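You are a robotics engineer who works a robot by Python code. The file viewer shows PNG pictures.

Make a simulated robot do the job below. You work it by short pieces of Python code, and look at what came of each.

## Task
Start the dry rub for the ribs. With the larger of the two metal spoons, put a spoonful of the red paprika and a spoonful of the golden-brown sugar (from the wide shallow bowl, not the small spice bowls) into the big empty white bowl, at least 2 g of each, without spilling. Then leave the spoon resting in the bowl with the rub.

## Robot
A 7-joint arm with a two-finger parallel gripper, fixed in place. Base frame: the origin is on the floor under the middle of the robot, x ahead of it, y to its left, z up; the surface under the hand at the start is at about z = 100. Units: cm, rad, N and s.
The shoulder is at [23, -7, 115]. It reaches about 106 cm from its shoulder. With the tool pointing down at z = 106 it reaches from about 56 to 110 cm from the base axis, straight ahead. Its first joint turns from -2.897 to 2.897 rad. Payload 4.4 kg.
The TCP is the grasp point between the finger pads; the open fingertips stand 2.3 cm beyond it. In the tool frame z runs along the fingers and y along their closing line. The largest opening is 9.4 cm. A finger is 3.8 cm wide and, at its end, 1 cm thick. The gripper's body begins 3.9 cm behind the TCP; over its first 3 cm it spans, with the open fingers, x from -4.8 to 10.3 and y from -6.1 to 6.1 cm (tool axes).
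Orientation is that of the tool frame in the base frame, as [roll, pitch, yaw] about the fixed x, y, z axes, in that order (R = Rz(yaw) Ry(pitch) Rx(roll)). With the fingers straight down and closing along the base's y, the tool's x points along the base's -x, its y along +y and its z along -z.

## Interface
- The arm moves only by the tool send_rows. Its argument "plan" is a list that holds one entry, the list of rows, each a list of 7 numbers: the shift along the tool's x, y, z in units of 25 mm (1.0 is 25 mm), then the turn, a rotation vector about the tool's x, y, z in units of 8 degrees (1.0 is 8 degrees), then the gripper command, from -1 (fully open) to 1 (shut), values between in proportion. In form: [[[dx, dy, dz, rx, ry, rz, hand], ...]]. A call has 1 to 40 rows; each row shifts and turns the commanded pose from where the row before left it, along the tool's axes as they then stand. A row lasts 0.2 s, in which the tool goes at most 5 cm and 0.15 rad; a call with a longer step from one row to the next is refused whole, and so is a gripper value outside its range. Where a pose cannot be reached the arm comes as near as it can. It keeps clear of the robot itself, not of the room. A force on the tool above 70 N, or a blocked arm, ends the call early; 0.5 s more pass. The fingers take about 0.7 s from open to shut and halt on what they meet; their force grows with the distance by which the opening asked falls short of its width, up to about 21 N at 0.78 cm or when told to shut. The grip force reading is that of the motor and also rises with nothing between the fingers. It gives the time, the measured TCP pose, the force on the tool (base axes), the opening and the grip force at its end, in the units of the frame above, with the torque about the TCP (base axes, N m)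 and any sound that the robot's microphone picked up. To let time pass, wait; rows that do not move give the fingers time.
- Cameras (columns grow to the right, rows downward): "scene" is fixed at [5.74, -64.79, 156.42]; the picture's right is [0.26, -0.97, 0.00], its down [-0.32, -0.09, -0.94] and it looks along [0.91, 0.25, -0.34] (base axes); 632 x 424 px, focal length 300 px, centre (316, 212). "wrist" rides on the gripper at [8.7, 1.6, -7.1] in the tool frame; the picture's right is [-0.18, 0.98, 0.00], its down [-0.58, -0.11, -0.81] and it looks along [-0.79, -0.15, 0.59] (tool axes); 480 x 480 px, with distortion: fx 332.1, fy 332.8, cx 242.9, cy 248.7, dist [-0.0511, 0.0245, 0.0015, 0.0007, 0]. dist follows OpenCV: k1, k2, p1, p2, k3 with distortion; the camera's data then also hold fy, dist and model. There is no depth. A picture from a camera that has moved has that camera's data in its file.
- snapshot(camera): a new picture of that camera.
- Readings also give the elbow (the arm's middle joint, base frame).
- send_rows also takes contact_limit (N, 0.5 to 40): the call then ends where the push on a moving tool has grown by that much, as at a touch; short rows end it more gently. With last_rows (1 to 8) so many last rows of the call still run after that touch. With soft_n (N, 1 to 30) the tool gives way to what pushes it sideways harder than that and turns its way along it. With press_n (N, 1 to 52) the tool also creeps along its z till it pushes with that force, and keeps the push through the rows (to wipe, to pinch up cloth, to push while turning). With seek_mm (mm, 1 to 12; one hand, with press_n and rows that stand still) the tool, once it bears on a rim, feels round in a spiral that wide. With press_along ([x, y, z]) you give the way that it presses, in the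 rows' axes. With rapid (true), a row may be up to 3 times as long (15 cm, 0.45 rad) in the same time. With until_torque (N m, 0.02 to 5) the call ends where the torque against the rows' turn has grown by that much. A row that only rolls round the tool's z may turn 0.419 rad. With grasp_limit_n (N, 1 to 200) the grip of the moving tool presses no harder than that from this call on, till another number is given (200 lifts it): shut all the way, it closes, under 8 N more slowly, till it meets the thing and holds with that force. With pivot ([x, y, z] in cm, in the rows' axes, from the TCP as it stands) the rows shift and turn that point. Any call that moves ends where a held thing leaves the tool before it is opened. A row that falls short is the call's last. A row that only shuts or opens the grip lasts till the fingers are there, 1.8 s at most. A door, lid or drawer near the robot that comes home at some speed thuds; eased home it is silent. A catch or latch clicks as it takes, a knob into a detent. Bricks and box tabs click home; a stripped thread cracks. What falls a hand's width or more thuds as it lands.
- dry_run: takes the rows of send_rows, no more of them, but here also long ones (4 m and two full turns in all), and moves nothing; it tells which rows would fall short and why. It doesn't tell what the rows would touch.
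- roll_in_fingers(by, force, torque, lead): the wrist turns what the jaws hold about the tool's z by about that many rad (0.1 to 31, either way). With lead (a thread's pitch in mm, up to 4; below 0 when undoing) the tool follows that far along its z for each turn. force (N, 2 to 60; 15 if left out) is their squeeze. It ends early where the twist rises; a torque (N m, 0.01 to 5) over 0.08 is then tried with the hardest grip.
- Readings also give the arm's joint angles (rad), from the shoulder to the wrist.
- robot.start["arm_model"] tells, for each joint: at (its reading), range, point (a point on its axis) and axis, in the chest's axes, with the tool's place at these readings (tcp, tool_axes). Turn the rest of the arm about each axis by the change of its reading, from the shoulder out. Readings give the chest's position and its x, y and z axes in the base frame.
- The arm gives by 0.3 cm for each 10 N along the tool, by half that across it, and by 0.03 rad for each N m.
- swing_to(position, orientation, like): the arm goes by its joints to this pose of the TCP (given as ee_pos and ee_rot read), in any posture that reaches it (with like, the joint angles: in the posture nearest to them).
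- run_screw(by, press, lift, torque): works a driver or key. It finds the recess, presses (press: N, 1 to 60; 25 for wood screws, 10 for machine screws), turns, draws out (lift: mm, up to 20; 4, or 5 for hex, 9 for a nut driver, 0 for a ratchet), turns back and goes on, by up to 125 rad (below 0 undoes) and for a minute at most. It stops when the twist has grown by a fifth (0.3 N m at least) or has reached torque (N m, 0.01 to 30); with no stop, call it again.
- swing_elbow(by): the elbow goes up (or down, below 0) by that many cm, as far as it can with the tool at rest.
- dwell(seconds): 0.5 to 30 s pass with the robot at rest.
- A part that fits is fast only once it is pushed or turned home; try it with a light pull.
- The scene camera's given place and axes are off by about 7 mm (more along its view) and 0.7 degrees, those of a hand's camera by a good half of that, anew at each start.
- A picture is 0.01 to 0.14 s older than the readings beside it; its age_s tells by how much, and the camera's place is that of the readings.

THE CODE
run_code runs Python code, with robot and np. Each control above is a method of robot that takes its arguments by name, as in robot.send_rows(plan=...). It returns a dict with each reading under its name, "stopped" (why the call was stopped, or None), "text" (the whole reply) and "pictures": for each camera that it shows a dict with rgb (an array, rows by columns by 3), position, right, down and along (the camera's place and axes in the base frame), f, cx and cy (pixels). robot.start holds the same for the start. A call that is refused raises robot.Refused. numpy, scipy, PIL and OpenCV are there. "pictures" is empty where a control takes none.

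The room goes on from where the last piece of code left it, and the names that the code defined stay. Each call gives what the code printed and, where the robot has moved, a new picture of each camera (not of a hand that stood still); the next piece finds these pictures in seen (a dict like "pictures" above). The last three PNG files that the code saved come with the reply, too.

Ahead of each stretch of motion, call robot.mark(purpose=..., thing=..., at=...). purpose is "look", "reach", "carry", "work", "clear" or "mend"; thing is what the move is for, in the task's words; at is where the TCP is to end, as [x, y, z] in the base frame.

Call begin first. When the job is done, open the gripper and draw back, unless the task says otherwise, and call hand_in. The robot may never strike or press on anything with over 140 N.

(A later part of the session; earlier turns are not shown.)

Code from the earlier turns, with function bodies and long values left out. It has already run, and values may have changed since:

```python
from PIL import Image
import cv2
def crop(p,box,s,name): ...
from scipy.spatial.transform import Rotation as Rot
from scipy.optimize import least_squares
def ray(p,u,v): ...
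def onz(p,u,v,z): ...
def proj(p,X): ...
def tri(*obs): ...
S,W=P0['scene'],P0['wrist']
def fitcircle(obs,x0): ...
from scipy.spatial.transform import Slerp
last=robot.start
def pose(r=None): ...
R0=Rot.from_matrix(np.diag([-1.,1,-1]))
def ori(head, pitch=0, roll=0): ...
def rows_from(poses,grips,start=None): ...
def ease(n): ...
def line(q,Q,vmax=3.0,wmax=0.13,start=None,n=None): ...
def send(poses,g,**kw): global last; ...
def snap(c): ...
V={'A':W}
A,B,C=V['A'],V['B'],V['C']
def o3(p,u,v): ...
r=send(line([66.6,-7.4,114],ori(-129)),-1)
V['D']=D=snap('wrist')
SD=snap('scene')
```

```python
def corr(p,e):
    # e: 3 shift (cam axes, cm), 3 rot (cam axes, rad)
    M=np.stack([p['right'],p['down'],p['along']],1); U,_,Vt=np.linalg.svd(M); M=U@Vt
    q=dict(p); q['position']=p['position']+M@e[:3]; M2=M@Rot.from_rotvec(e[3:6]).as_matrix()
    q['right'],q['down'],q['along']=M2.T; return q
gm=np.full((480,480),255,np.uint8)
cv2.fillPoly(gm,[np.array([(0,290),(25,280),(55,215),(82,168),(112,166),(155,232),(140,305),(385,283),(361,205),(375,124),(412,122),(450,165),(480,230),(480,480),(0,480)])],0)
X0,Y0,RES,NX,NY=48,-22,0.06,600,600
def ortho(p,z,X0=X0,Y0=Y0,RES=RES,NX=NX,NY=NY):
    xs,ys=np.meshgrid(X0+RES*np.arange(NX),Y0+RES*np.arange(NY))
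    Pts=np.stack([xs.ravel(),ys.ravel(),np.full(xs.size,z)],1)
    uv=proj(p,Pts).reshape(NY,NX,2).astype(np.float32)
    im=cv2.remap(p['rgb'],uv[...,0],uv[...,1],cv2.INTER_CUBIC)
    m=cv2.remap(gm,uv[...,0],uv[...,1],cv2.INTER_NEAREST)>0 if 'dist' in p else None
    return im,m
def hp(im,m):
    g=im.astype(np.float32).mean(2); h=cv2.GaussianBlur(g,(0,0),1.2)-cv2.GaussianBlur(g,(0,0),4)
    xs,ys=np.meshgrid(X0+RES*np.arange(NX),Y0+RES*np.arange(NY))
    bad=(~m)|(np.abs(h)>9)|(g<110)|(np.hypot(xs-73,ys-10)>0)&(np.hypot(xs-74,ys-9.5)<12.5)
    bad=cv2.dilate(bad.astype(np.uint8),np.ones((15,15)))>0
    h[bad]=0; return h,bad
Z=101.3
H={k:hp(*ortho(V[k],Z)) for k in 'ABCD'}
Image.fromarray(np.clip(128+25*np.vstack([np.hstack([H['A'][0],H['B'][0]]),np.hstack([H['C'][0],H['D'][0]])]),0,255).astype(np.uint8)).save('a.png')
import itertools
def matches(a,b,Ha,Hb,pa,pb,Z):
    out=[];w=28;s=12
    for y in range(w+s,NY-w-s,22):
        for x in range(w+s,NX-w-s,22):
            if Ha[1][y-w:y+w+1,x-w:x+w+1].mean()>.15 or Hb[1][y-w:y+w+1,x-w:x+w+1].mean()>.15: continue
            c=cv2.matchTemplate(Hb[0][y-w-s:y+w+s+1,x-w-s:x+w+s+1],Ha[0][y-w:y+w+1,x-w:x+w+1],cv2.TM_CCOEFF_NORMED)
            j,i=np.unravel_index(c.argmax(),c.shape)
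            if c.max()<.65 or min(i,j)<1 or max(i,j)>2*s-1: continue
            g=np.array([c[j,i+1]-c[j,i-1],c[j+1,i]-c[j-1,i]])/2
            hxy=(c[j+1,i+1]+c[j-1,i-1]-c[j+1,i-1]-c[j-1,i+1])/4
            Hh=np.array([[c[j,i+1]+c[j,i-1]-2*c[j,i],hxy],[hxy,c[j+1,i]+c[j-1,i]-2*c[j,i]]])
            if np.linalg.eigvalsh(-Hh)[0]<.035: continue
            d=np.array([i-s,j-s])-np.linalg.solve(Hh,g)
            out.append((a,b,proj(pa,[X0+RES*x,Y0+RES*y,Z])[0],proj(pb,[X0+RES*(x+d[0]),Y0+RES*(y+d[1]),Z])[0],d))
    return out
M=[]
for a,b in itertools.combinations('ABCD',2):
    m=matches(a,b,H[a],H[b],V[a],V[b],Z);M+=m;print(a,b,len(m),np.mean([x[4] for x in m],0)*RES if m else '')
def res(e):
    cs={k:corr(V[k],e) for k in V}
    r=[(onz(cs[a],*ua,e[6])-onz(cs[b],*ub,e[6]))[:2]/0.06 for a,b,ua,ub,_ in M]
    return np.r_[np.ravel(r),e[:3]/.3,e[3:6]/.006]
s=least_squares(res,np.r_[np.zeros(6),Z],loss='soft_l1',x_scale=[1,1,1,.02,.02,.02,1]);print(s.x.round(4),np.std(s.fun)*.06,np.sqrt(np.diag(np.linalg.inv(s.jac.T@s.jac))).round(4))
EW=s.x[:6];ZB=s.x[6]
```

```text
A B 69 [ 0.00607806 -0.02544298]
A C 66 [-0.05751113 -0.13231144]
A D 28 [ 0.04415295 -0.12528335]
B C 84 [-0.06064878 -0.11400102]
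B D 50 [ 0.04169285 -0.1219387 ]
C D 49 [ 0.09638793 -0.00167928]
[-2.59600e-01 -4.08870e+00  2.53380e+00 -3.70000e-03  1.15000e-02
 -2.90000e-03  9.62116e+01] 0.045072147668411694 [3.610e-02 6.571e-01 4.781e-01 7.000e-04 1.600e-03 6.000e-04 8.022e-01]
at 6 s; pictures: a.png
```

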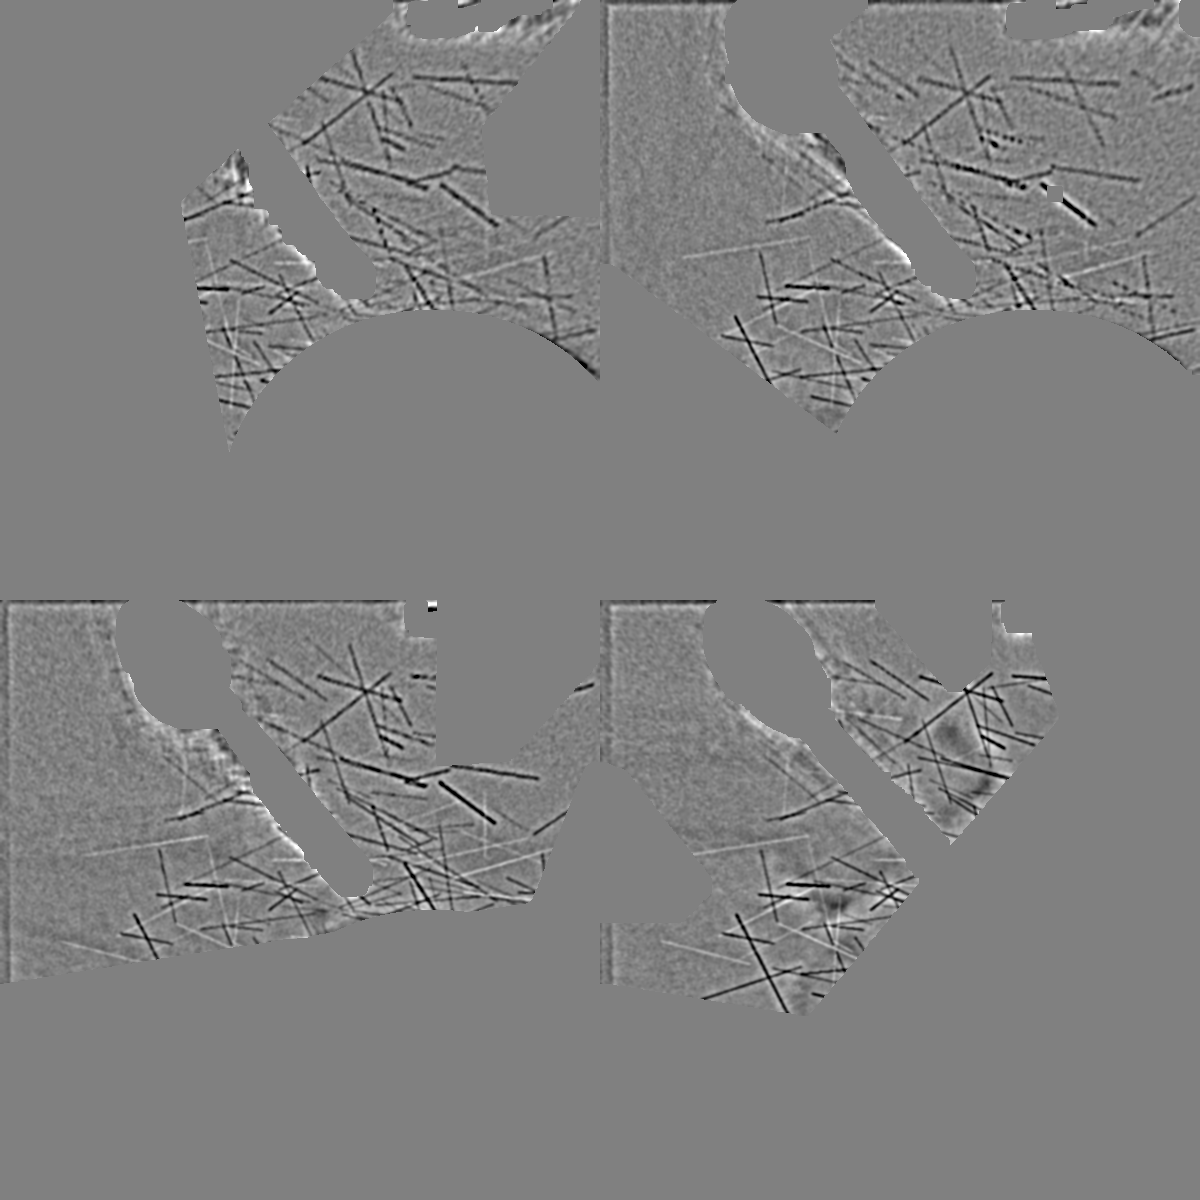

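```python
pD,RD=pose()
WT=dict(D); WT['position']=RD.inv().apply(D['position']-pD)
for k in ('right','down','along'): WT[k]=RD.inv().apply(D[k])
print({k:WT[k].round(3) for k in ('position','right','down','along')})
def res(e,dz=0):
    cs={k:corr(V[k],e) for k in 'ABCD'}
    r=[(onz(cs[a],*ua,e[6])-onz(cs[b],*ub,e[6]))[:2]/0.1 for a,b,ua,ub,_ in M]
    return np.r_[np.ravel(r),e[:3]/.3,e[3:6]/.006,(corr(WT,e)['position'][2]-WT['position'][2]-dz)/.005]
s=least_squares(res,np.r_[np.zeros(6),Z],x_scale=[1,1,1,.02,.02,.02,1]);print(s.x.round(4),np.std(s.fun)*.1)
EW=s.x[:6];ZB=s.x[6]
def ony(p,u,v,y):
    o,d=ray(p,u,v); return o+d*(y-o[1])/d[1]
for e in (np.zeros(6),EW):
    w=corr(WT,e);print(w['position'])
    for (u,v,y) in [(329,515,-4.685),(448,700,-4.685),(402,930,-4.685),(1139,394,4.685),(1101,612,4.685),(1172,865,4.685)]:
        print(ony(*o3(w,u,v),y).round(2))
crop(D,(30,150,180,330),6,'a.png');crop(D,(340,110,480,300),6,'b.png')
```

```text
{'position': array([ 8.813,  1.591, -7.102]), 'right': array([-0.182,  0.983, -0.001]), 'down': array([-0.581, -0.108, -0.807]), 'along': array([-0.793, -0.147,  0.591])}
[-2.050000e-01 -1.910000e-01 -2.609000e-01 -2.500000e-03  9.000000e-03
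 -2.100000e-03  1.009536e+02] 0.03481756141540674
[ 8.81302344  1.59116315 -7.10223329]
[ 1.8  -4.68  2.3 ]
[-1.83 -4.68  2.27]
[-1.89 -4.68 -1.47]
[2.03 4.68 1.94]
[-1.41  4.68  2.05]
[-1.6   4.68 -1.65]
[ 9.16834296  1.44861755 -7.10211325]
[ 2.14 -4.68  2.21]
[-1.52 -4.68  2.23]
[-1.55 -4.69 -1.51]
[2.26 4.68 2.07]
[-1.14  4.68  2.08]
[-1.36  4.68 -1.63]
at 6 s; pictures: a.png, b.png
```

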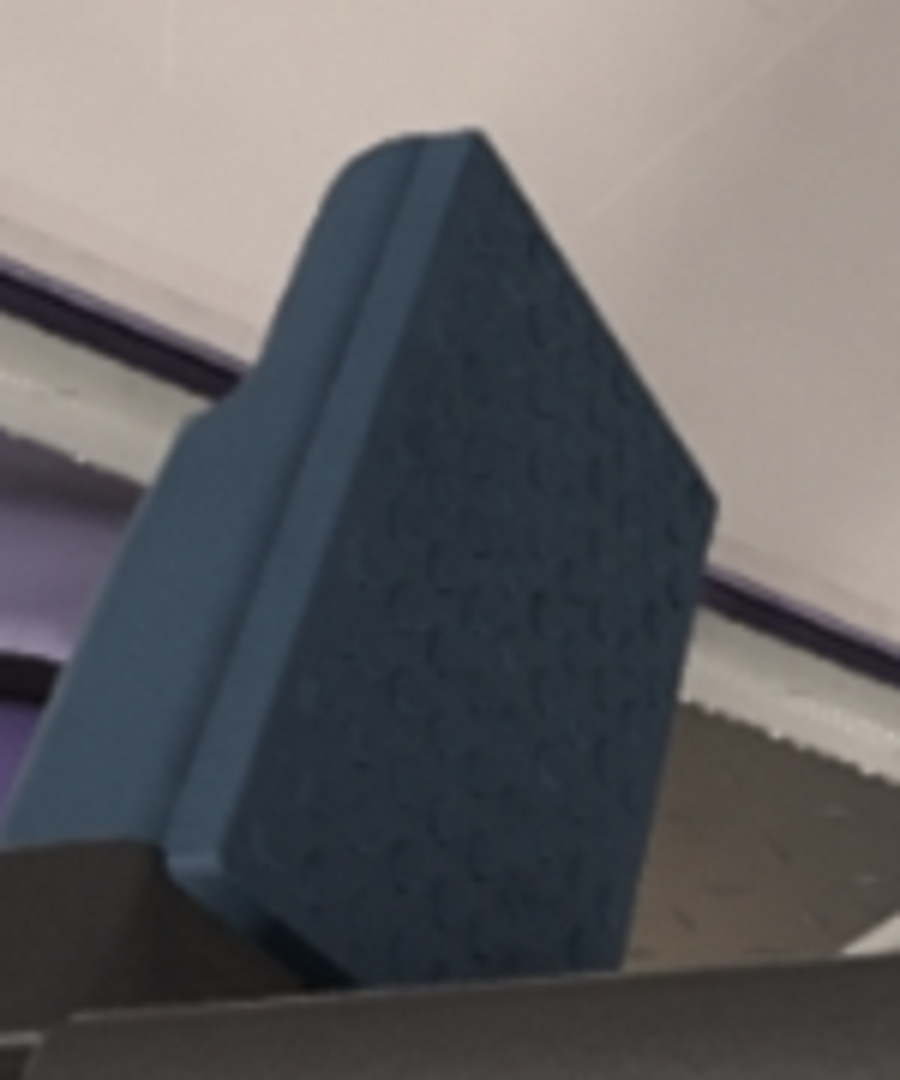

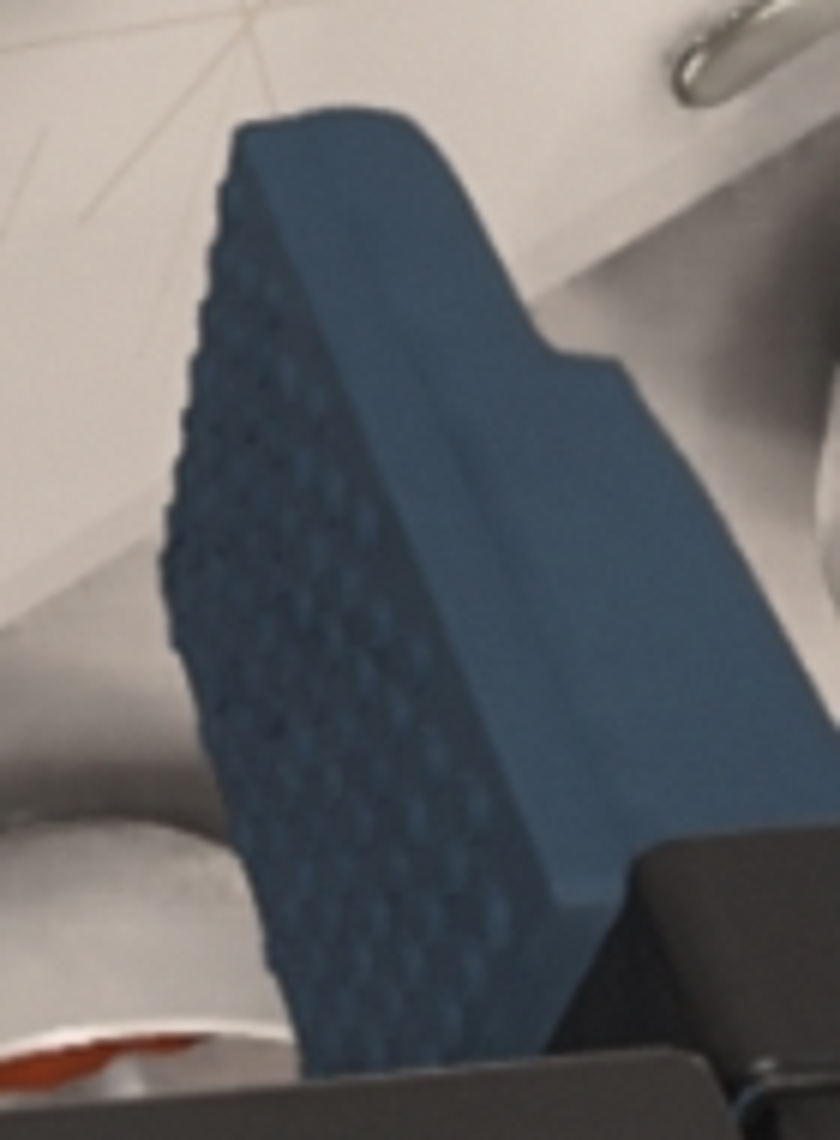

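```python
AM=robot.start['arm_model'];CP=np.array(robot.start['chest position']);CA=np.array(robot.start['chest axes']).T
def fk(q):
    R=np.eye(3);t=np.zeros(3)
    for qi,a0,pt,ax in zip(q,AM['at'],AM['point'],AM['axis']):
        ax=np.array(ax)/np.linalg.norm(ax);Ri=Rot.from_rotvec(ax*(qi-a0)).as_matrix();ti=np.array(pt)-Ri@pt
        t=R@ti+t;R=R@Ri
    return CP+CA@(R@AM['tcp']+t),Rot.from_matrix(CA@R@np.array(AM['tool_axes']).T)
Q={'A':([-0.463, -0.031, 0.012, 2.033, 0.0, 1.14, 0.475],[60.59, 12.23, 130.41],[3.14, -0.002, -3.141]),
'B':([-0.37, -0.03, -0.044, 2.115, -0.003, 1.058, 1.059],[61.74, 5.97, 127.34],[-3.14, 0.0, 2.411]),
'C':([-0.269, 0.014, -0.12, 2.185, 0.0, 0.939, 1.684],[63.52, -0.92, 122.78],[3.14, -0.001, 1.606]),
'D':([-0.199, 0.194, -0.234, 2.224, 0.066, 0.733, 2.175],[66.56, -7.66, 114.1],[-3.138, 0.003, 0.886])}
for k,(q,p,e) in Q.items():
    f,F=fk(q);R=Rot.from_euler('xyz',e)
    print(k,f.round(2),(p-f).round(2),np.degrees((R*F.inv()).as_rotvec()).round(2),'cam/read',R.inv().apply(V[k]['position']-p).round(2),R.inv().apply(V[k]['along']).round(4),'cam/fk',F.inv().apply(V[k]['position']-f).round(2),F.inv().apply(V[k]['along']).round(4))
print(seen['wrist']['position'],D['position'],last['text'])
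```

```text
A [ 60.4   12.18 130.4 ] [0.19 0.05 0.01] [0.12 0.11 0.03] cam/read [ 8.84  1.64 -7.24] [-0.7931 -0.151   0.5902] cam/fk [ 8.64  1.67 -7.27] [-0.7921 -0.1493  0.5919]
B [ 61.7    5.96 127.18] [0.04 0.01 0.16] [0.03 0.01 0.05] cam/read [ 8.53  1.76 -7.02] [-0.7912 -0.1508  0.5926] cam/fk [ 8.51  1.79 -7.18] [-0.7911 -0.15    0.593 ]
C [ 63.37  -0.99 122.8 ] [ 0.15  0.07 -0.02] [ 0.12  0.14 -0.04] cam/read [ 8.55  1.43 -7.01] [-0.794  -0.148   0.5897] cam/fk [ 8.6  1.6 -7. ] [-0.7926 -0.1498  0.5911]
D [ 66.48  -7.65 114.08] [ 0.08 -0.01  0.02] [ 0.02  0.09 -0.04] cam/read [ 8.81  1.59 -7.1 ] [-0.7935 -0.1469  0.5906] cam/fk [ 8.86  1.67 -7.11] [-0.7937 -0.1483  0.5899]
[ 73.4   -1.84 121.17] [ 73.4   -1.84 121.17] time_s: 6.4
ee_pos: [66.56, -7.66, 114.1]
ee_rot: [-3.138, 0.003, 0.886]
wrist_force: [0.2, 0.3, 0.5]
moment: [-0.03, 0.04, -0.03]
width: 9.37
gripper_force: 0.1
joint angles: [-0.199, 0.194, -0.234, 2.224, 0.066, 0.733, 2.175]
elbow: [35.92, -5.41, 160.05]
joints allow a turn about the tool's z of: [0.873, -6.283]
chest position: [23.14, -0.09, 114.78]
chest axes: [[1.0, 0.0, -0.0012], [0.0, 1.0, 0.0002], [0.0012, -0.0002, 1.0]]
at 6 s; pictures: none, as the robot has not moved
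```

```python
CP=CP+np.array([0.01,-0.01,0])
def pose(r=None):
    return fk((r or last)['joint angles'])
WT=dict(D);WT['position']=np.array([8.66,1.66,-7.13])
for k in ('right','down','along'): WT[k]=np.mean([fk(Q[v][0])[1].inv().apply(V[v][k]) for v in 'ABCD'],0)
def wcam(rgb,q,e):
    w=corr(WT,e);f,F=fk(q);w['rgb']=rgb;w['position']=f+F.apply(w['position'])
    for k in ('right','down','along'): w[k]=F.apply(w[k])
    return w
fing=[((30+(482+.5)/6-.5,150+(128+.5)/6-.5),(1,-1)),((30+(719+.5)/6-.5,150+(497+.5)/6-.5),(-1,-1)),((340+(236+.5)/6-.5,110+(126+.5)/6-.5),(1,1)),((340+(166+.5)/6-.5,110+(600+.5)/6-.5),(-1,1))]
def res(e,wf=1):
    cs={k:wcam(None,Q[k][0],e) for k in 'ABCD'}
    r=[(onz(cs[a],*ua,e[6])-onz(cs[b],*ub,e[6]))[:2]/0.15 for a,b,ua,ub,_ in M]
    w=corr(WT,e)
    f=[(proj(w,[sx*e[7],sy*e[8],2.3])[0]-uv)/2*wf for uv,(sx,sy) in fing[:3]]
    return np.r_[np.ravel(r),e[:3]/.3,e[3:6]/.006,(e[7]-1.88)/.05,(e[8]-4.7)/.04,np.ravel(f)]
s=least_squares(res,np.r_[np.zeros(6),Z,1.9,4.7],x_scale=[1,1,1,.02,.02,.02,1,1,1]);print(s.x.round(4),np.std(s.fun[:-14])*.15,s.fun[-14:].round(1),np.sqrt(np.diag(np.linalg.inv(s.jac.T@s.jac))).round(4))
EW=s.x[:6];ZB=s.x[6];print(corr(WT,EW)['position'])
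A,B,C,D=[wcam(V[k]['rgb'],Q[k][0],EW) for k in 'ABCD']
print('end',tri(o3(A,349,312),o3(B,721,386),o3(C,970,146)))
print('neck',tri(o3(B,388,472),o3(C,718,506),o3(D,806,585)))
print('tip',tri(o3(B,239,492),o3(C,630,618),o3(D,824,727)))
```

```text
[-9.290000e-02 -1.445000e-01 -1.455000e-01 -3.700000e-03  1.000000e-04
  8.000000e-04  1.010713e+02  1.852400e+00  4.716400e+00] 0.06406322174505653 [-0.3 -0.5 -0.5 -0.6  0.   0.1 -0.6  0.4 -0.4  0.1  0.2  0.4 -0.9 -0.6] [0.0536 0.0534 0.0817 0.0013 0.0024 0.0011 0.0764 0.0389 0.0325]
[ 8.8764642   1.6061508  -7.09958477]
end (array([ 69.4 ,  -4.79, 101.21]), [0.02, 0.05, 0.03])
neck (array([ 60.74, -14.94, 102.78]), [0.09, 0.18, 0.11])
tip (array([ 56.31, -20.08, 102.39]), [0.14, 0.2, 0.07])
at 6 s; pictures: none, as the robot has not moved
```

```python
def shift(p,d):
    q=dict(p);q['position']=p['position']+d[:3];Rr=Rot.from_rotvec(d[3:6])
    for k in ('right','down','along'): q[k]=Rr.apply(p[k])
    return q
def nrm(p,uv):
    K=np.array([[p['f'],0,p['cx']],[0,p.get('fy',p['f']),p['cy']],[0,0,1]])
    x=cv2.undistortPoints(np.array(uv,float).reshape(-1,1,2),K,np.array(p.get('dist',np.zeros(5))))[:,0]
    return np.c_[x,np.ones(len(x))]
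def onzs(p,uv,z):
    d=nrm(p,uv)@np.stack([p['right'],p['down'],p['along']]);return p['position']+d*((z-p['position'][2])/d[:,2])[:,None]
MM={ab:(np.array([m[2] for m in M if m[:2]==ab]),np.array([m[3] for m in M if m[:2]==ab])) for ab in itertools.combinations('ABCD',2)}
def cams(e): return {k:shift(wcam(V[k]['rgb'],Q[k][0],e),e[9+6*i:15+6*i]) for i,k in enumerate('ABCD')}
def res(e):
    cs=cams(e)
    r=np.concatenate([((onzs(cs[a],ua,e[6])-onzs(cs[b],ub,e[6]))[:,:2]/0.05).ravel() for (a,b),(ua,ub) in MM.items()])
    w=corr(WT,e)
    f=[(proj(w,[sx*e[7],sy*e[8],2.3])[0]-uv)/2 for uv,(sx,sy) in fing[:3]]
    return np.r_[r,e[:3]/.3,e[3:6]/.006,(e[7]-1.88)/.05,(e[8]-4.7)/.04,np.ravel(f),(e[9:].reshape(4,6)/[.07,.07,.07,.0015,.0015,.0015]).ravel()]
s=least_squares(res,np.r_[np.zeros(6),Z,1.9,4.7,np.zeros(24)],loss='soft_l1',x_scale='jac');print(s.x[:9].round(4),'\n',s.x[9:].reshape(4,6).round(4),np.std(s.fun[:-38])*.05)
EW=s.x[:6];ZB=s.x[6];cs=cams(s.x);A,B,C,D=[cs[k] for k in 'ABCD']
e_=tri(o3(A,349,312),o3(B,721,386),o3(C,970,146));n_=tri(o3(B,388,472),o3(C,718,506),o3(D,806,585));t_=tri(o3(B,239,492),o3(C,630,618),o3(D,824,727));print(e_,n_,t_)
E0=e_[0];hv=(t_[0]-E0)*[1,1,0];hv/=np.linalg.norm(hv);lv=np.array([-hv[1],hv[0],0]);print(np.degrees(np.arctan2(hv[1],hv[0])))
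def strip(p,z):
    ss,ll=np.meshgrid(np.arange(-1,23,0.02),np.arange(-3.2,3.2,0.02))
    Pts=E0*[1,1,0]+[0,0,z]+ss.reshape(-1,1)*hv+ll.reshape(-1,1)*lv
    uv=proj(p,Pts).reshape(*ss.shape,2).astype(np.float32)
    im=cv2.remap(p['rgb'],uv[...,0],uv[...,1],cv2.INTER_CUBIC)
    im[160,::4]=(255,0,0);im[::6,50::100]=(0,0,255);return im
Image.fromarray(np.vstack([strip(p,102.3) for p in (A,B,C,D)])).save('a.png')
```

```text
[-1.559000e-01 -1.306000e-01 -8.540000e-02 -1.200000e-03  1.500000e-03
  1.400000e-03  1.010455e+02  1.849300e+00  4.707800e+00] 
 [[-0.0158 -0.0139  0.0385 -0.      0.0005  0.0002]
 [ 0.0373  0.0126 -0.0033  0.0002 -0.0007 -0.    ]
 [-0.0536 -0.0326 -0.0804 -0.0003 -0.0003 -0.0014]
 [ 0.0269  0.0343  0.0236  0.0005  0.0006  0.0007]] 0.009420329051796508
(array([ 69.31,  -4.7 , 101.3 ]), [0.05, 0.07, 0.02]) (array([ 60.74, -14.86, 102.75]), [0.04, 0.14, 0.12]) (array([ 56.32, -19.99, 102.34]), [0.12, 0.14, 0.04])
-130.35039295958236
at 6 s; pictures: a.png
```

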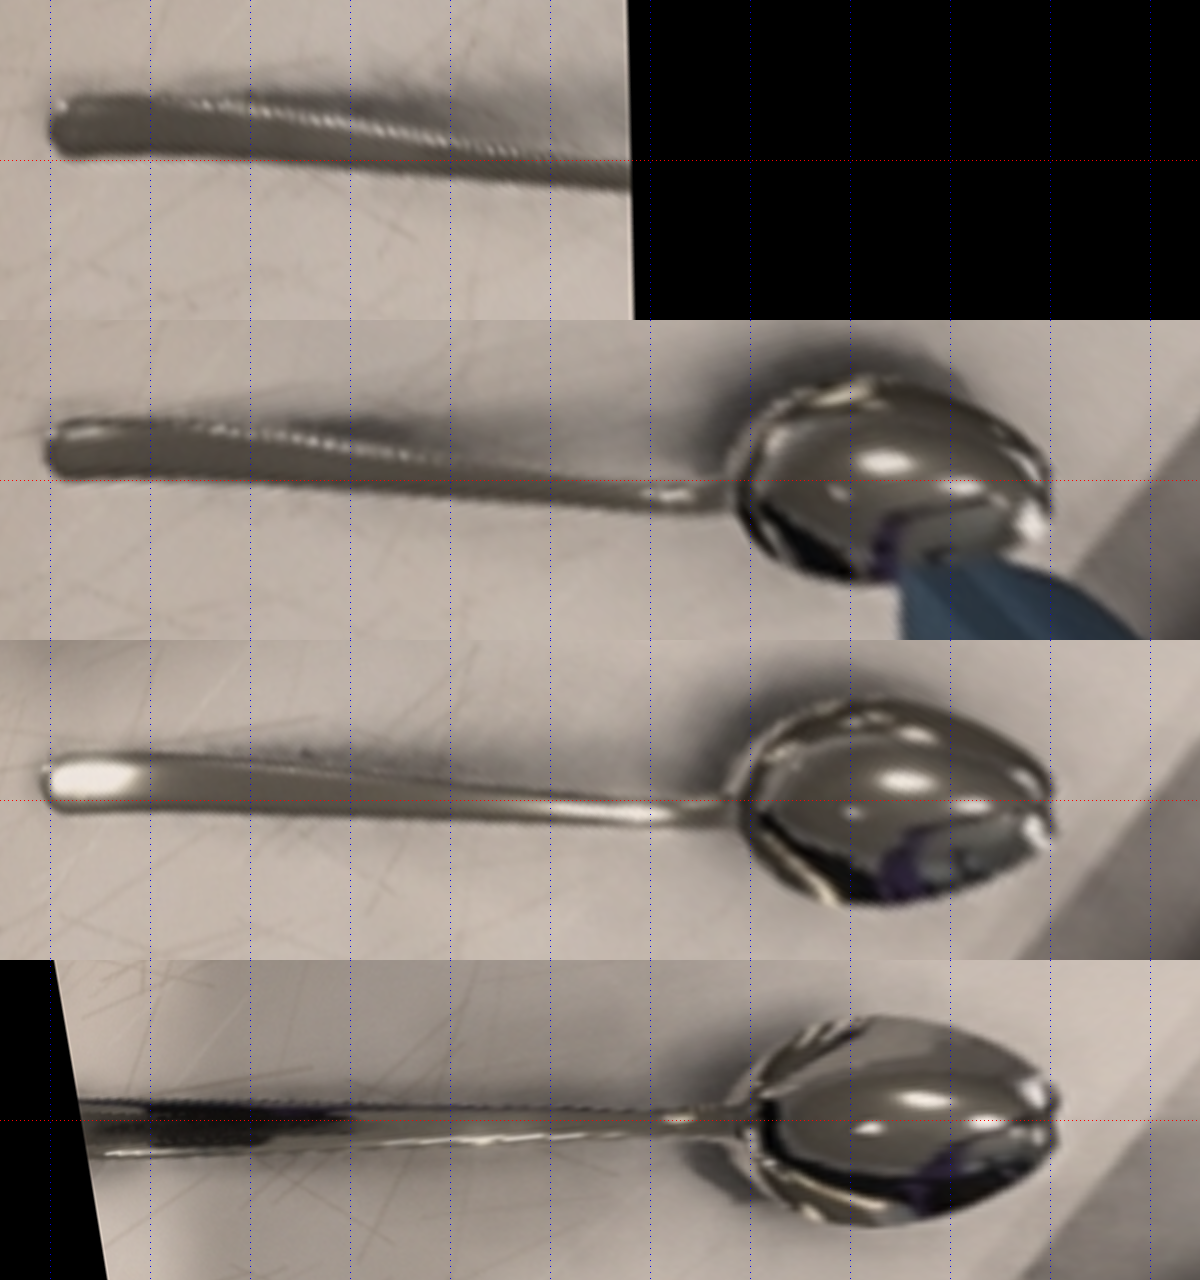

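```python
def cp(pts,x0,y0,s): return np.array([(x0+(u+.5)/s-.5,y0+(v+.5)/s-.5) for u,v in pts])
# outer outlines of the rims
obs={'pap':[('C',cp([(125,610),(150,520),(230,445),(350,402),(500,390),(650,404),(780,455),(870,535),(897,610),(870,690),(780,760),(650,800),(500,812),(330,790),(190,715)],180,215,10)),
  ('B',cp([(38,668),(50,637),(100,618),(160,626),(55,708),(100,742)],0,0,3)),
  ('D',cp([(950,880),(1000,856),(1060,842),(1120,838),(1160,843)],0,0,3)),
  ('S',cp([(753,915),(770,865),(830,820),(915,799),(990,813),(1030,845),(1040,880),(1015,925),(950,968),(870,986),(800,978),(765,950)],80,180,6))],
 'big':[('A',cp([(451,350),(480,245),(560,160),(700,114),(850,146),(950,240),(984,350),(950,465),(860,550),(730,586),(600,560),(500,480)],0,0,3)),
  ('B',cp([(836,0),(797,80),(776,200),(787,310),(840,405),(920,458),(1030,478),(1120,465),(1300,385),(1420,272)],0,0,3)),
  ('S',cp([(519,450),(560,400),(620,366),(700,340),(780,333),(840,340),(866,370),(842,412),(780,456),(700,484),(620,495),(550,484)],0,190,5))],
 'sug':[('A',cp([(1007,420),(1030,335),(1100,240),(1200,170),(1340,128),(1430,138),(1040,512),(1100,549),(1400,472)],0,0,3)),
  ('S',cp([(352,390),(380,350),(440,316),(520,296),(600,292),(643,308),(628,345),(560,388),(480,411),(400,416)],0,190,5))]}
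pts_common=[(E0,cp([(564,704)],80,180,6)[0]),(tri(o3(A,50,452),o3(B,575,652),o3(C,1040,570),o3(D,1358,377))[0],cp([(890,712)],80,180,6)[0])]
fD,FD=fk(Q['D'][0])
pts_common+=[(fD+FD.apply([-1.8,-5.1,2.3]),cp([(419,609)],80,180,6)[0]),(fD+FD.apply([-1.8,5.1,2.3]),cp([(665,539)],80,180,6)[0])]
th=np.linspace(0,2*np.pi,721)
def circ(c): return np.c_[c[0]+c[3]*np.cos(th),c[1]+c[3]*np.sin(th),np.full(len(th),c[2])]
def cdist(p,c,uv):
    q=proj(p,circ(c));out=[]
    for x in uv:
        i=np.linalg.norm(q[:-1]-x,axis=1).argmin();t=q[i+1]-q[i];t/=np.linalg.norm(t);out.append(t[0]*(x-q[i])[1]-t[1]*(x-q[i])[0])
    return np.array(out)
def res2(x):
    c=dict(cs);c['S']=corr(S,x[:6]);r=[x[:3]/[.5,.5,.8],x[3:6]/.01]
    for i,k in enumerate(obs):
        for v,uv in obs[k]: r.append(cdist(c[v],x[6+4*i:10+4*i],uv)/.6)
    for X,uv in pts_common: r.append((proj(c['S'],X)[0]-uv)/.6)
    return np.concatenate(r)
s2=least_squares(res2,np.r_[np.zeros(6),58,-30,106,5.5,73,9,106,9.5,75,28,106,8.5],x_scale='jac',loss='soft_l1')
print(s2.x[:6].round(4),'\n',s2.x[6:].reshape(3,4).round(2),np.std(s2.fun),s2.fun[-8:].round(1),np.sqrt(np.diag(np.linalg.inv(s2.jac.T@s2.jac))).round(2))
ES=s2.x[:6];PAP,BIG,SUG=s2.x[6:].reshape(3,4)
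def avg(c,n=8): return np.mean([snap(c)['rgb'].astype(float) for _ in range(n)],0).round().astype(np.uint8)
SC=corr(S,ES)
def over(p,box,s,curves,name=None,gain=1):
    im=np.array(Image.fromarray(p['rgb']).crop(box).resize(((box[2]-box[0])*s,(box[3]-box[1])*s),Image.BICUBIC))
    im=np.clip(im.astype(float)*gain,0,255).astype(np.uint8)
    for i,c in enumerate(curves):
        q=(proj(p,c)-box[:2]+.5)*s-.5
        for u,v in q: cv2.circle(im,(int(round(u)),int(round(v))),1,[(0,255,0),(0,80,255),(255,0,255),(0,255,255),(255,255,0)][i%5],-1)
    if name: Image.fromarray(im).save(name)
    return im
over(SC,(195,300,265,365),14,[circ(PAP)[::10]],'a.png',1.3)
over(SC,(60,235,185,305),10,[circ(BIG)[::10],circ(SUG)[::10]],'b.png',1.3)
over(A,(320,20,480,200),7,[circ(SUG)[::10]],'c.png')
```

```text
[ 0.248   0.1024  0.4871 -0.0066  0.0138  0.0015] 
 [[ 57.09 -30.7  105.87   5.42]
 [ 72.59   9.3  106.16   9.5 ]
 [ 75.45  28.26 105.99   8.57]] 1.0331124721909635 [-0.3 -0.5 -0.7 -0.4  1.6  0.4  0.2  0.1] [0.36 0.23 0.49 0.   0.   0.   0.04 0.11 0.07 0.03 0.09 0.04 0.14 0.05
 0.21 0.13 0.27 0.08]
at 6 s; pictures: a.png, b.png, c.png
```

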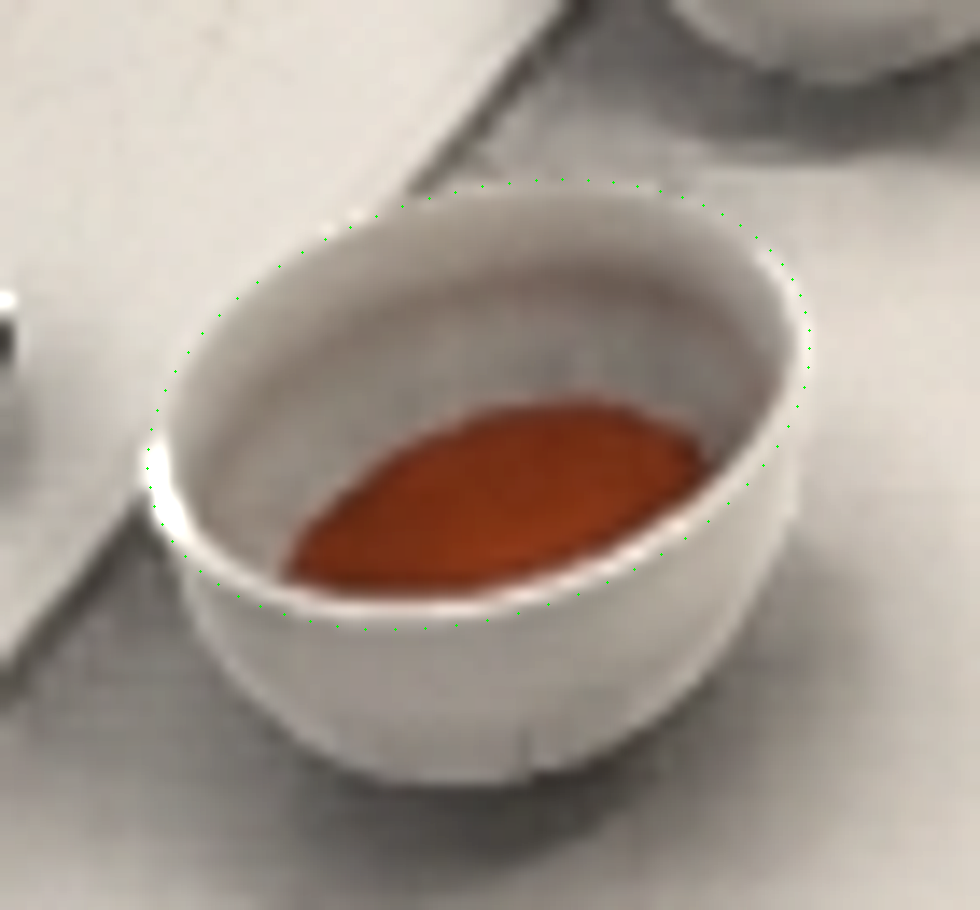

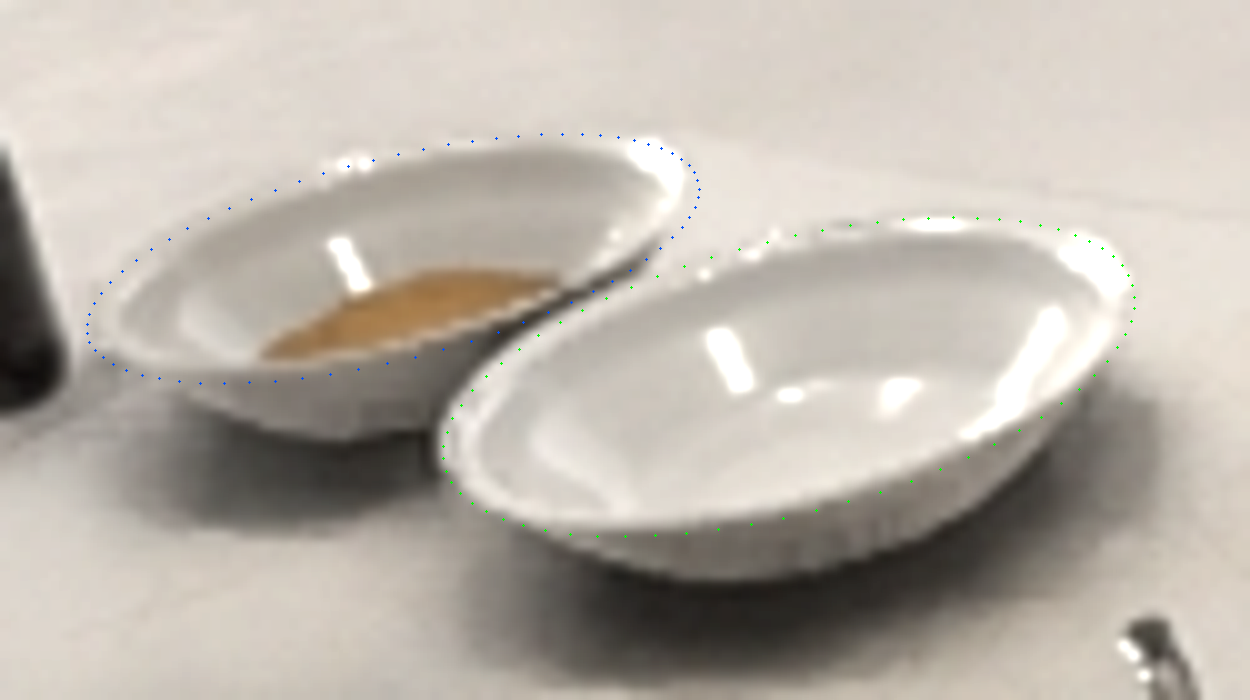

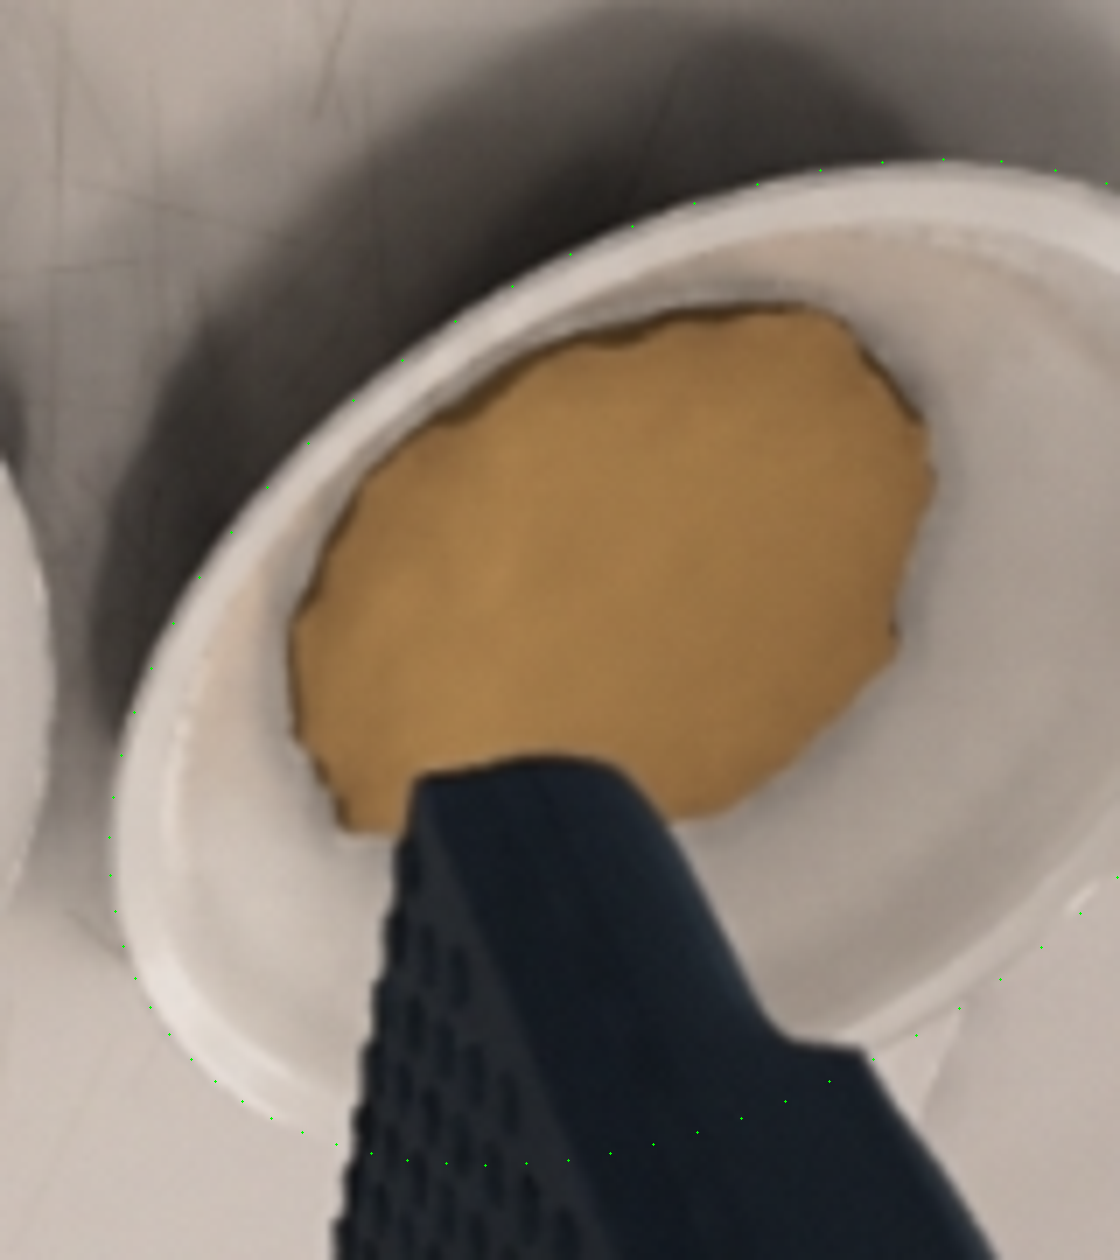

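```python
def fitlevel(c,ob,x0,free=False):
    f=lambda x:np.concatenate([cdist(p,[c[0]+(x[2] if free else 0),c[1]+(x[3] if free else 0),x[0],x[1]],uv) for p,uv in ob])
    s=least_squares(f,x0+([0,0] if free else []));return s.x.round(2),np.std(s.fun).round(2)
pS_=cp([(283,572),(320,520),(400,455),(480,412),(580,397),(660,418),(705,455)],195,300,14)
pC_=cp([(298,460),(325,497),(390,520),(450,528),(580,535),(645,522),(735,497),(745,470)],180,215,10)
print('pap',fitlevel(PAP,[(SC,pS_)],[102.5,4]),fitlevel(PAP,[(C,pC_)],[102.5,4]),fitlevel(PAP,[(SC,pS_),(C,pC_)],[102.5,4]))
sA_=cp([(345,828),(298,740),(293,630),(360,490),(440,418),(560,348),(680,315),(810,308),(880,375),(932,470),(900,640),(820,735),(720,815)],320,20,7)
sS_=cp([(260,352),(300,325),(370,290),(450,270),(520,271),(560,280)],60,235,10)
print('sug',fitlevel(SUG,[(A,sA_)],[103,4.5]),fitlevel(SUG,[(SC,sS_)],[103,4.5]),fitlevel(SUG,[(A,sA_),(SC,sS_)],[103,4.5],True))
bA_=cp([(620,330),(650,260),(715,228),(790,255),(822,320),(795,385),(720,415),(650,392)],0,0,3)
print('big floor',fitlevel(BIG,[(A,bA_)],[102,4]))
# outer profile: for each silhouette ray, the largest radius that it allows at each height
def prof(c,p,uv,zs):
    return [round(float(np.min(np.linalg.norm(onzs(p,uv,z)[:,:2]-c[:2],axis=1))),2) for z in zs]
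def dens(a): return np.concatenate([np.linspace(a[i],a[i+1],10) for i in range(len(a)-1)])
zs=np.arange(100,106,.5);print(zs)
print(prof(PAP,SC,dens(cp([(178,570),(205,640),(260,710),(340,762),(420,786),(520,783),(620,752),(700,690),(770,590),(803,490)],195,300,14)),zs))
print(prof(PAP,C,dens(cp([(135,540),(165,400),(220,310),(300,230),(400,178),(500,168),(600,175),(700,228),(790,320),(855,430),(885,550)],180,215,10)),zs))
zs=np.arange(101,106,.5);print(zs)
print(prof(SUG,SC,dens(cp([(170,385),(220,410),(280,432),(340,441),(400,432),(440,425)],60,235,10)),zs))
print(prof(BIG,SC,dens(cp([(520,528),(580,556),(650,576),(730,582),(820,572),(900,548),(980,508),(1050,445),(1095,385)],60,235,10)),zs))
over(C,(180,215,290,305),9,[circ(PAP)[::10],circ([*PAP[:2],100,2.5])[::15]],'a.png',1.3)
g=A['rgb'][25:205,140:340].astype(float);g=np.clip((g-150)*3.2,0,255).astype(np.uint8);Image.fromarray(g).resize((1000,900),Image.BICUBIC).save('b.png')
over(B,(135,215,305,320),7,[],'c.png',1.1)
```

```text
pap (array([102.27,   3.75]), np.float64(0.45)) (array([101.91,   4.06]), np.float64(0.71)) (array([102.05,   3.91]), np.float64(0.63))
sug (array([102.26,   5.04]), np.float64(0.83)) (array([102.62,   4.86]), np.float64(0.59)) (array([102.73,   4.96,  -0.33,  -0.18]), np.float64(0.73))
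big floor (array([101.6 ,   3.94]), np.float64(0.83))
[100.  100.5 101.  101.5 102.  102.5 103.  103.5 104.  104.5 105.  105.5]
[2.75, 3.25, 3.74, 4.13, 4.43, 4.71, 4.9, 5.06, 5.14, 5.22, 5.32, 5.48]
[2.6, 3.16, 3.57, 3.89, 4.21, 4.46, 4.66, 4.87, 4.99, 5.07, 5.15, 5.23]
[101.  101.5 102.  102.5 103.  103.5 104.  104.5 105.  105.5]
[3.56, 4.54, 5.31, 5.74, 6.17, 6.57, 6.92, 7.28, 7.67, 8.2]
[4.02, 4.86, 5.66, 6.37, 6.96, 7.45, 7.9, 8.27, 8.65, 9.03]
at 6 s; pictures: a.png, b.png, c.png
```

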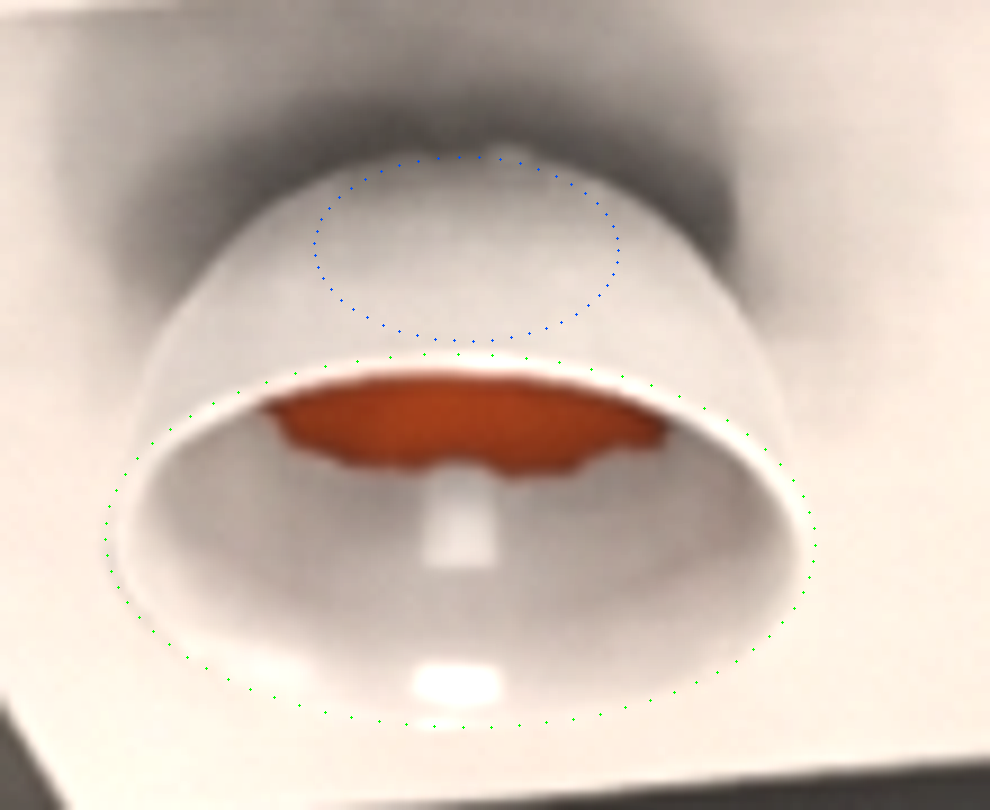

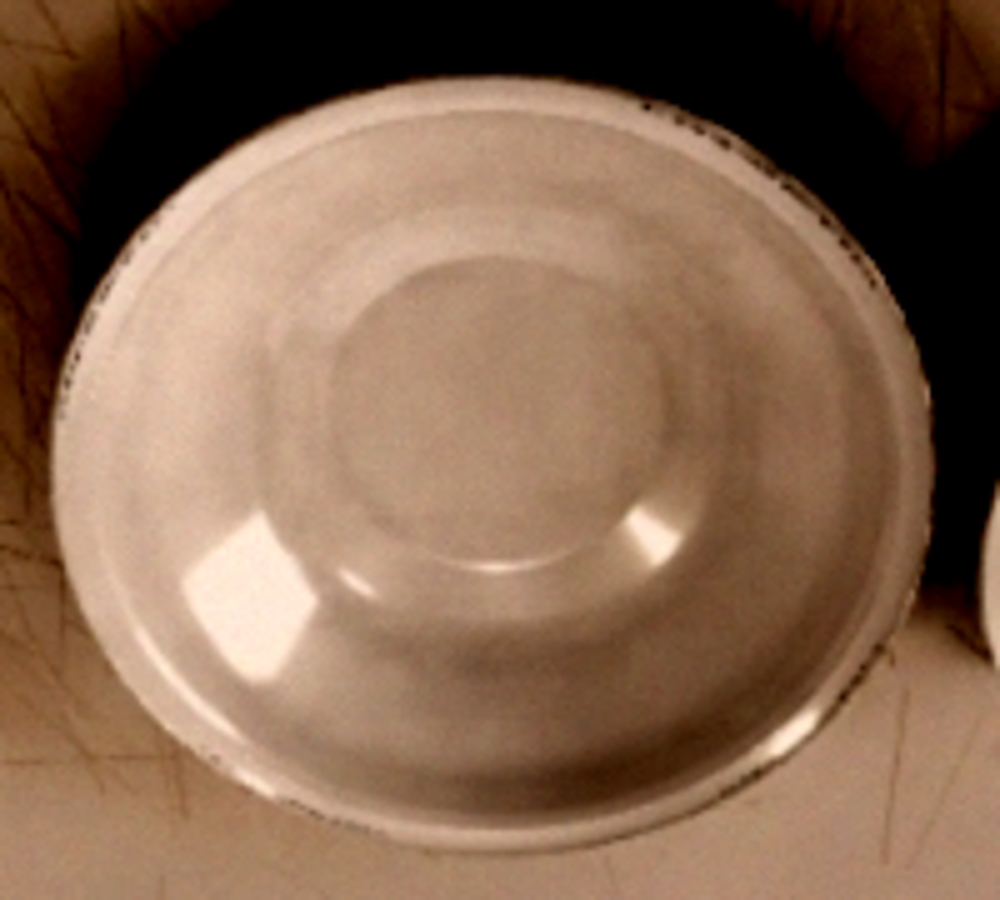

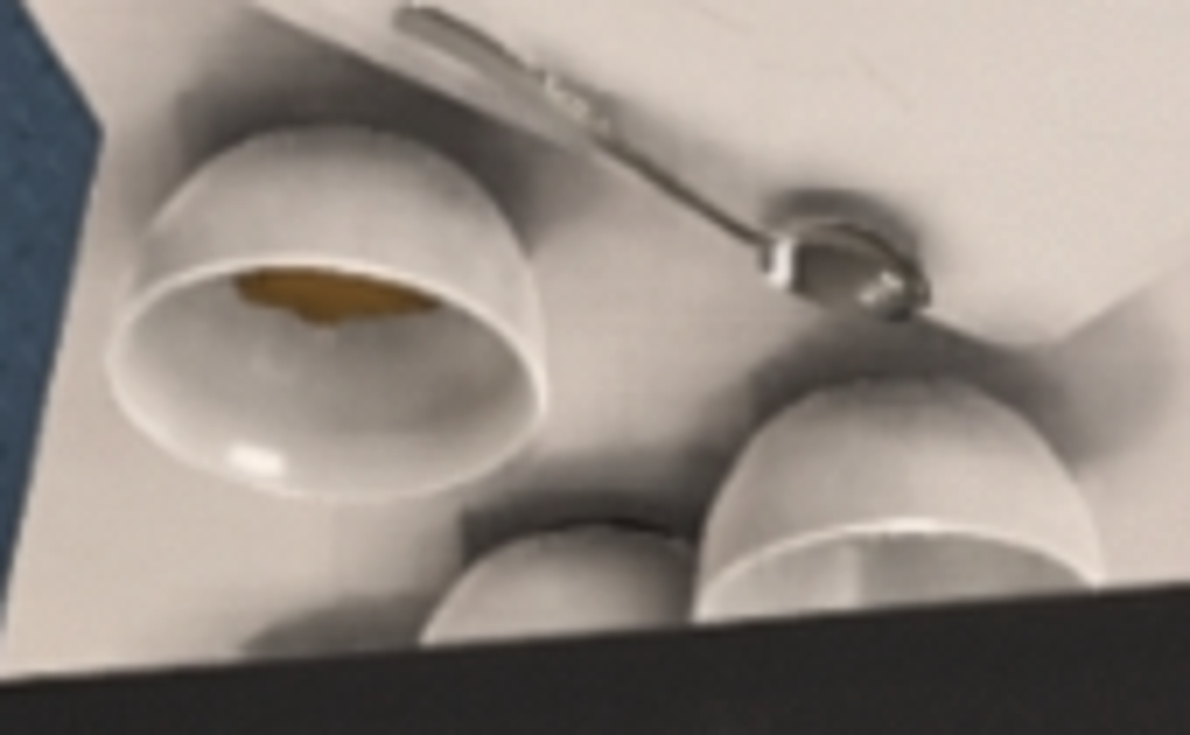

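```python
SG=5.8;HG=-130.4
G=E0*[1,1,0]+SG*hv+0.05*lv
robot.mark(purpose='reach',thing='the larger metal spoon',at=[float(G[0]),float(G[1]),103.4])
ps=line(G+[0,0,104.4],ori(HG),vmax=1.8)
r=send(ps,list(np.minimum(0.3,np.linspace(-0.7,0.6,len(ps)))))
r=send(line(G+[0,0,103.38],ori(HG),n=5),0.3,contact_limit=3)
print(pose()[0])
def wsnap(): return wcam(snap('wrist')['rgb'],last['joint angles'],EW)
def ssnap(n=1):
    q=dict(SC);q['rgb']=avg('scene',n);return q
Ew=wsnap();crop(Ew,(100,0,400,320),3,'a.png');crop(ssnap(3),(130,240,260,360),8,'b.png')
```

```text
{'stopped': None, 'time_s': 8.2, 'ee_pos': [65.82, -8.96, 104.18], 'ee_rot': [3.141, 0.001, 0.867], 'wrist_force': [0.3, -0.1, -0.5], 'moment': [0.0, -0.01, -0.01], 'width': 3.31, 'gripper_force': 0.0, 'joint angles': [-0.138, 0.367, -0.208, 2.316, 0.157, 0.469, 2.077]}
 err [ 0.07  0.13 -0.17] [-0.2  -0.09  0.13]
{'stopped': None, 'time_s': 9.6, 'ee_pos': [65.68, -9.0, 103.66], 'ee_rot': [3.141, 0.001, 0.867], 'wrist_force': [0.2, -0.5, 0.1], 'moment': [0.02, 0.03, 0.0], 'width': 3.31, 'gripper_force': 0.0, 'joint angles': [-0.131, 0.38, -0.202, 2.321, 0.166, 0.45, 2.066]}
 err [-0.    0.09  0.18] [-0.16 -0.17  0.2 ]
[ 65.59024134  -9.06728652 103.55894309]
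at 10 s; pictures: scene, wrist, a.png, b.png
```

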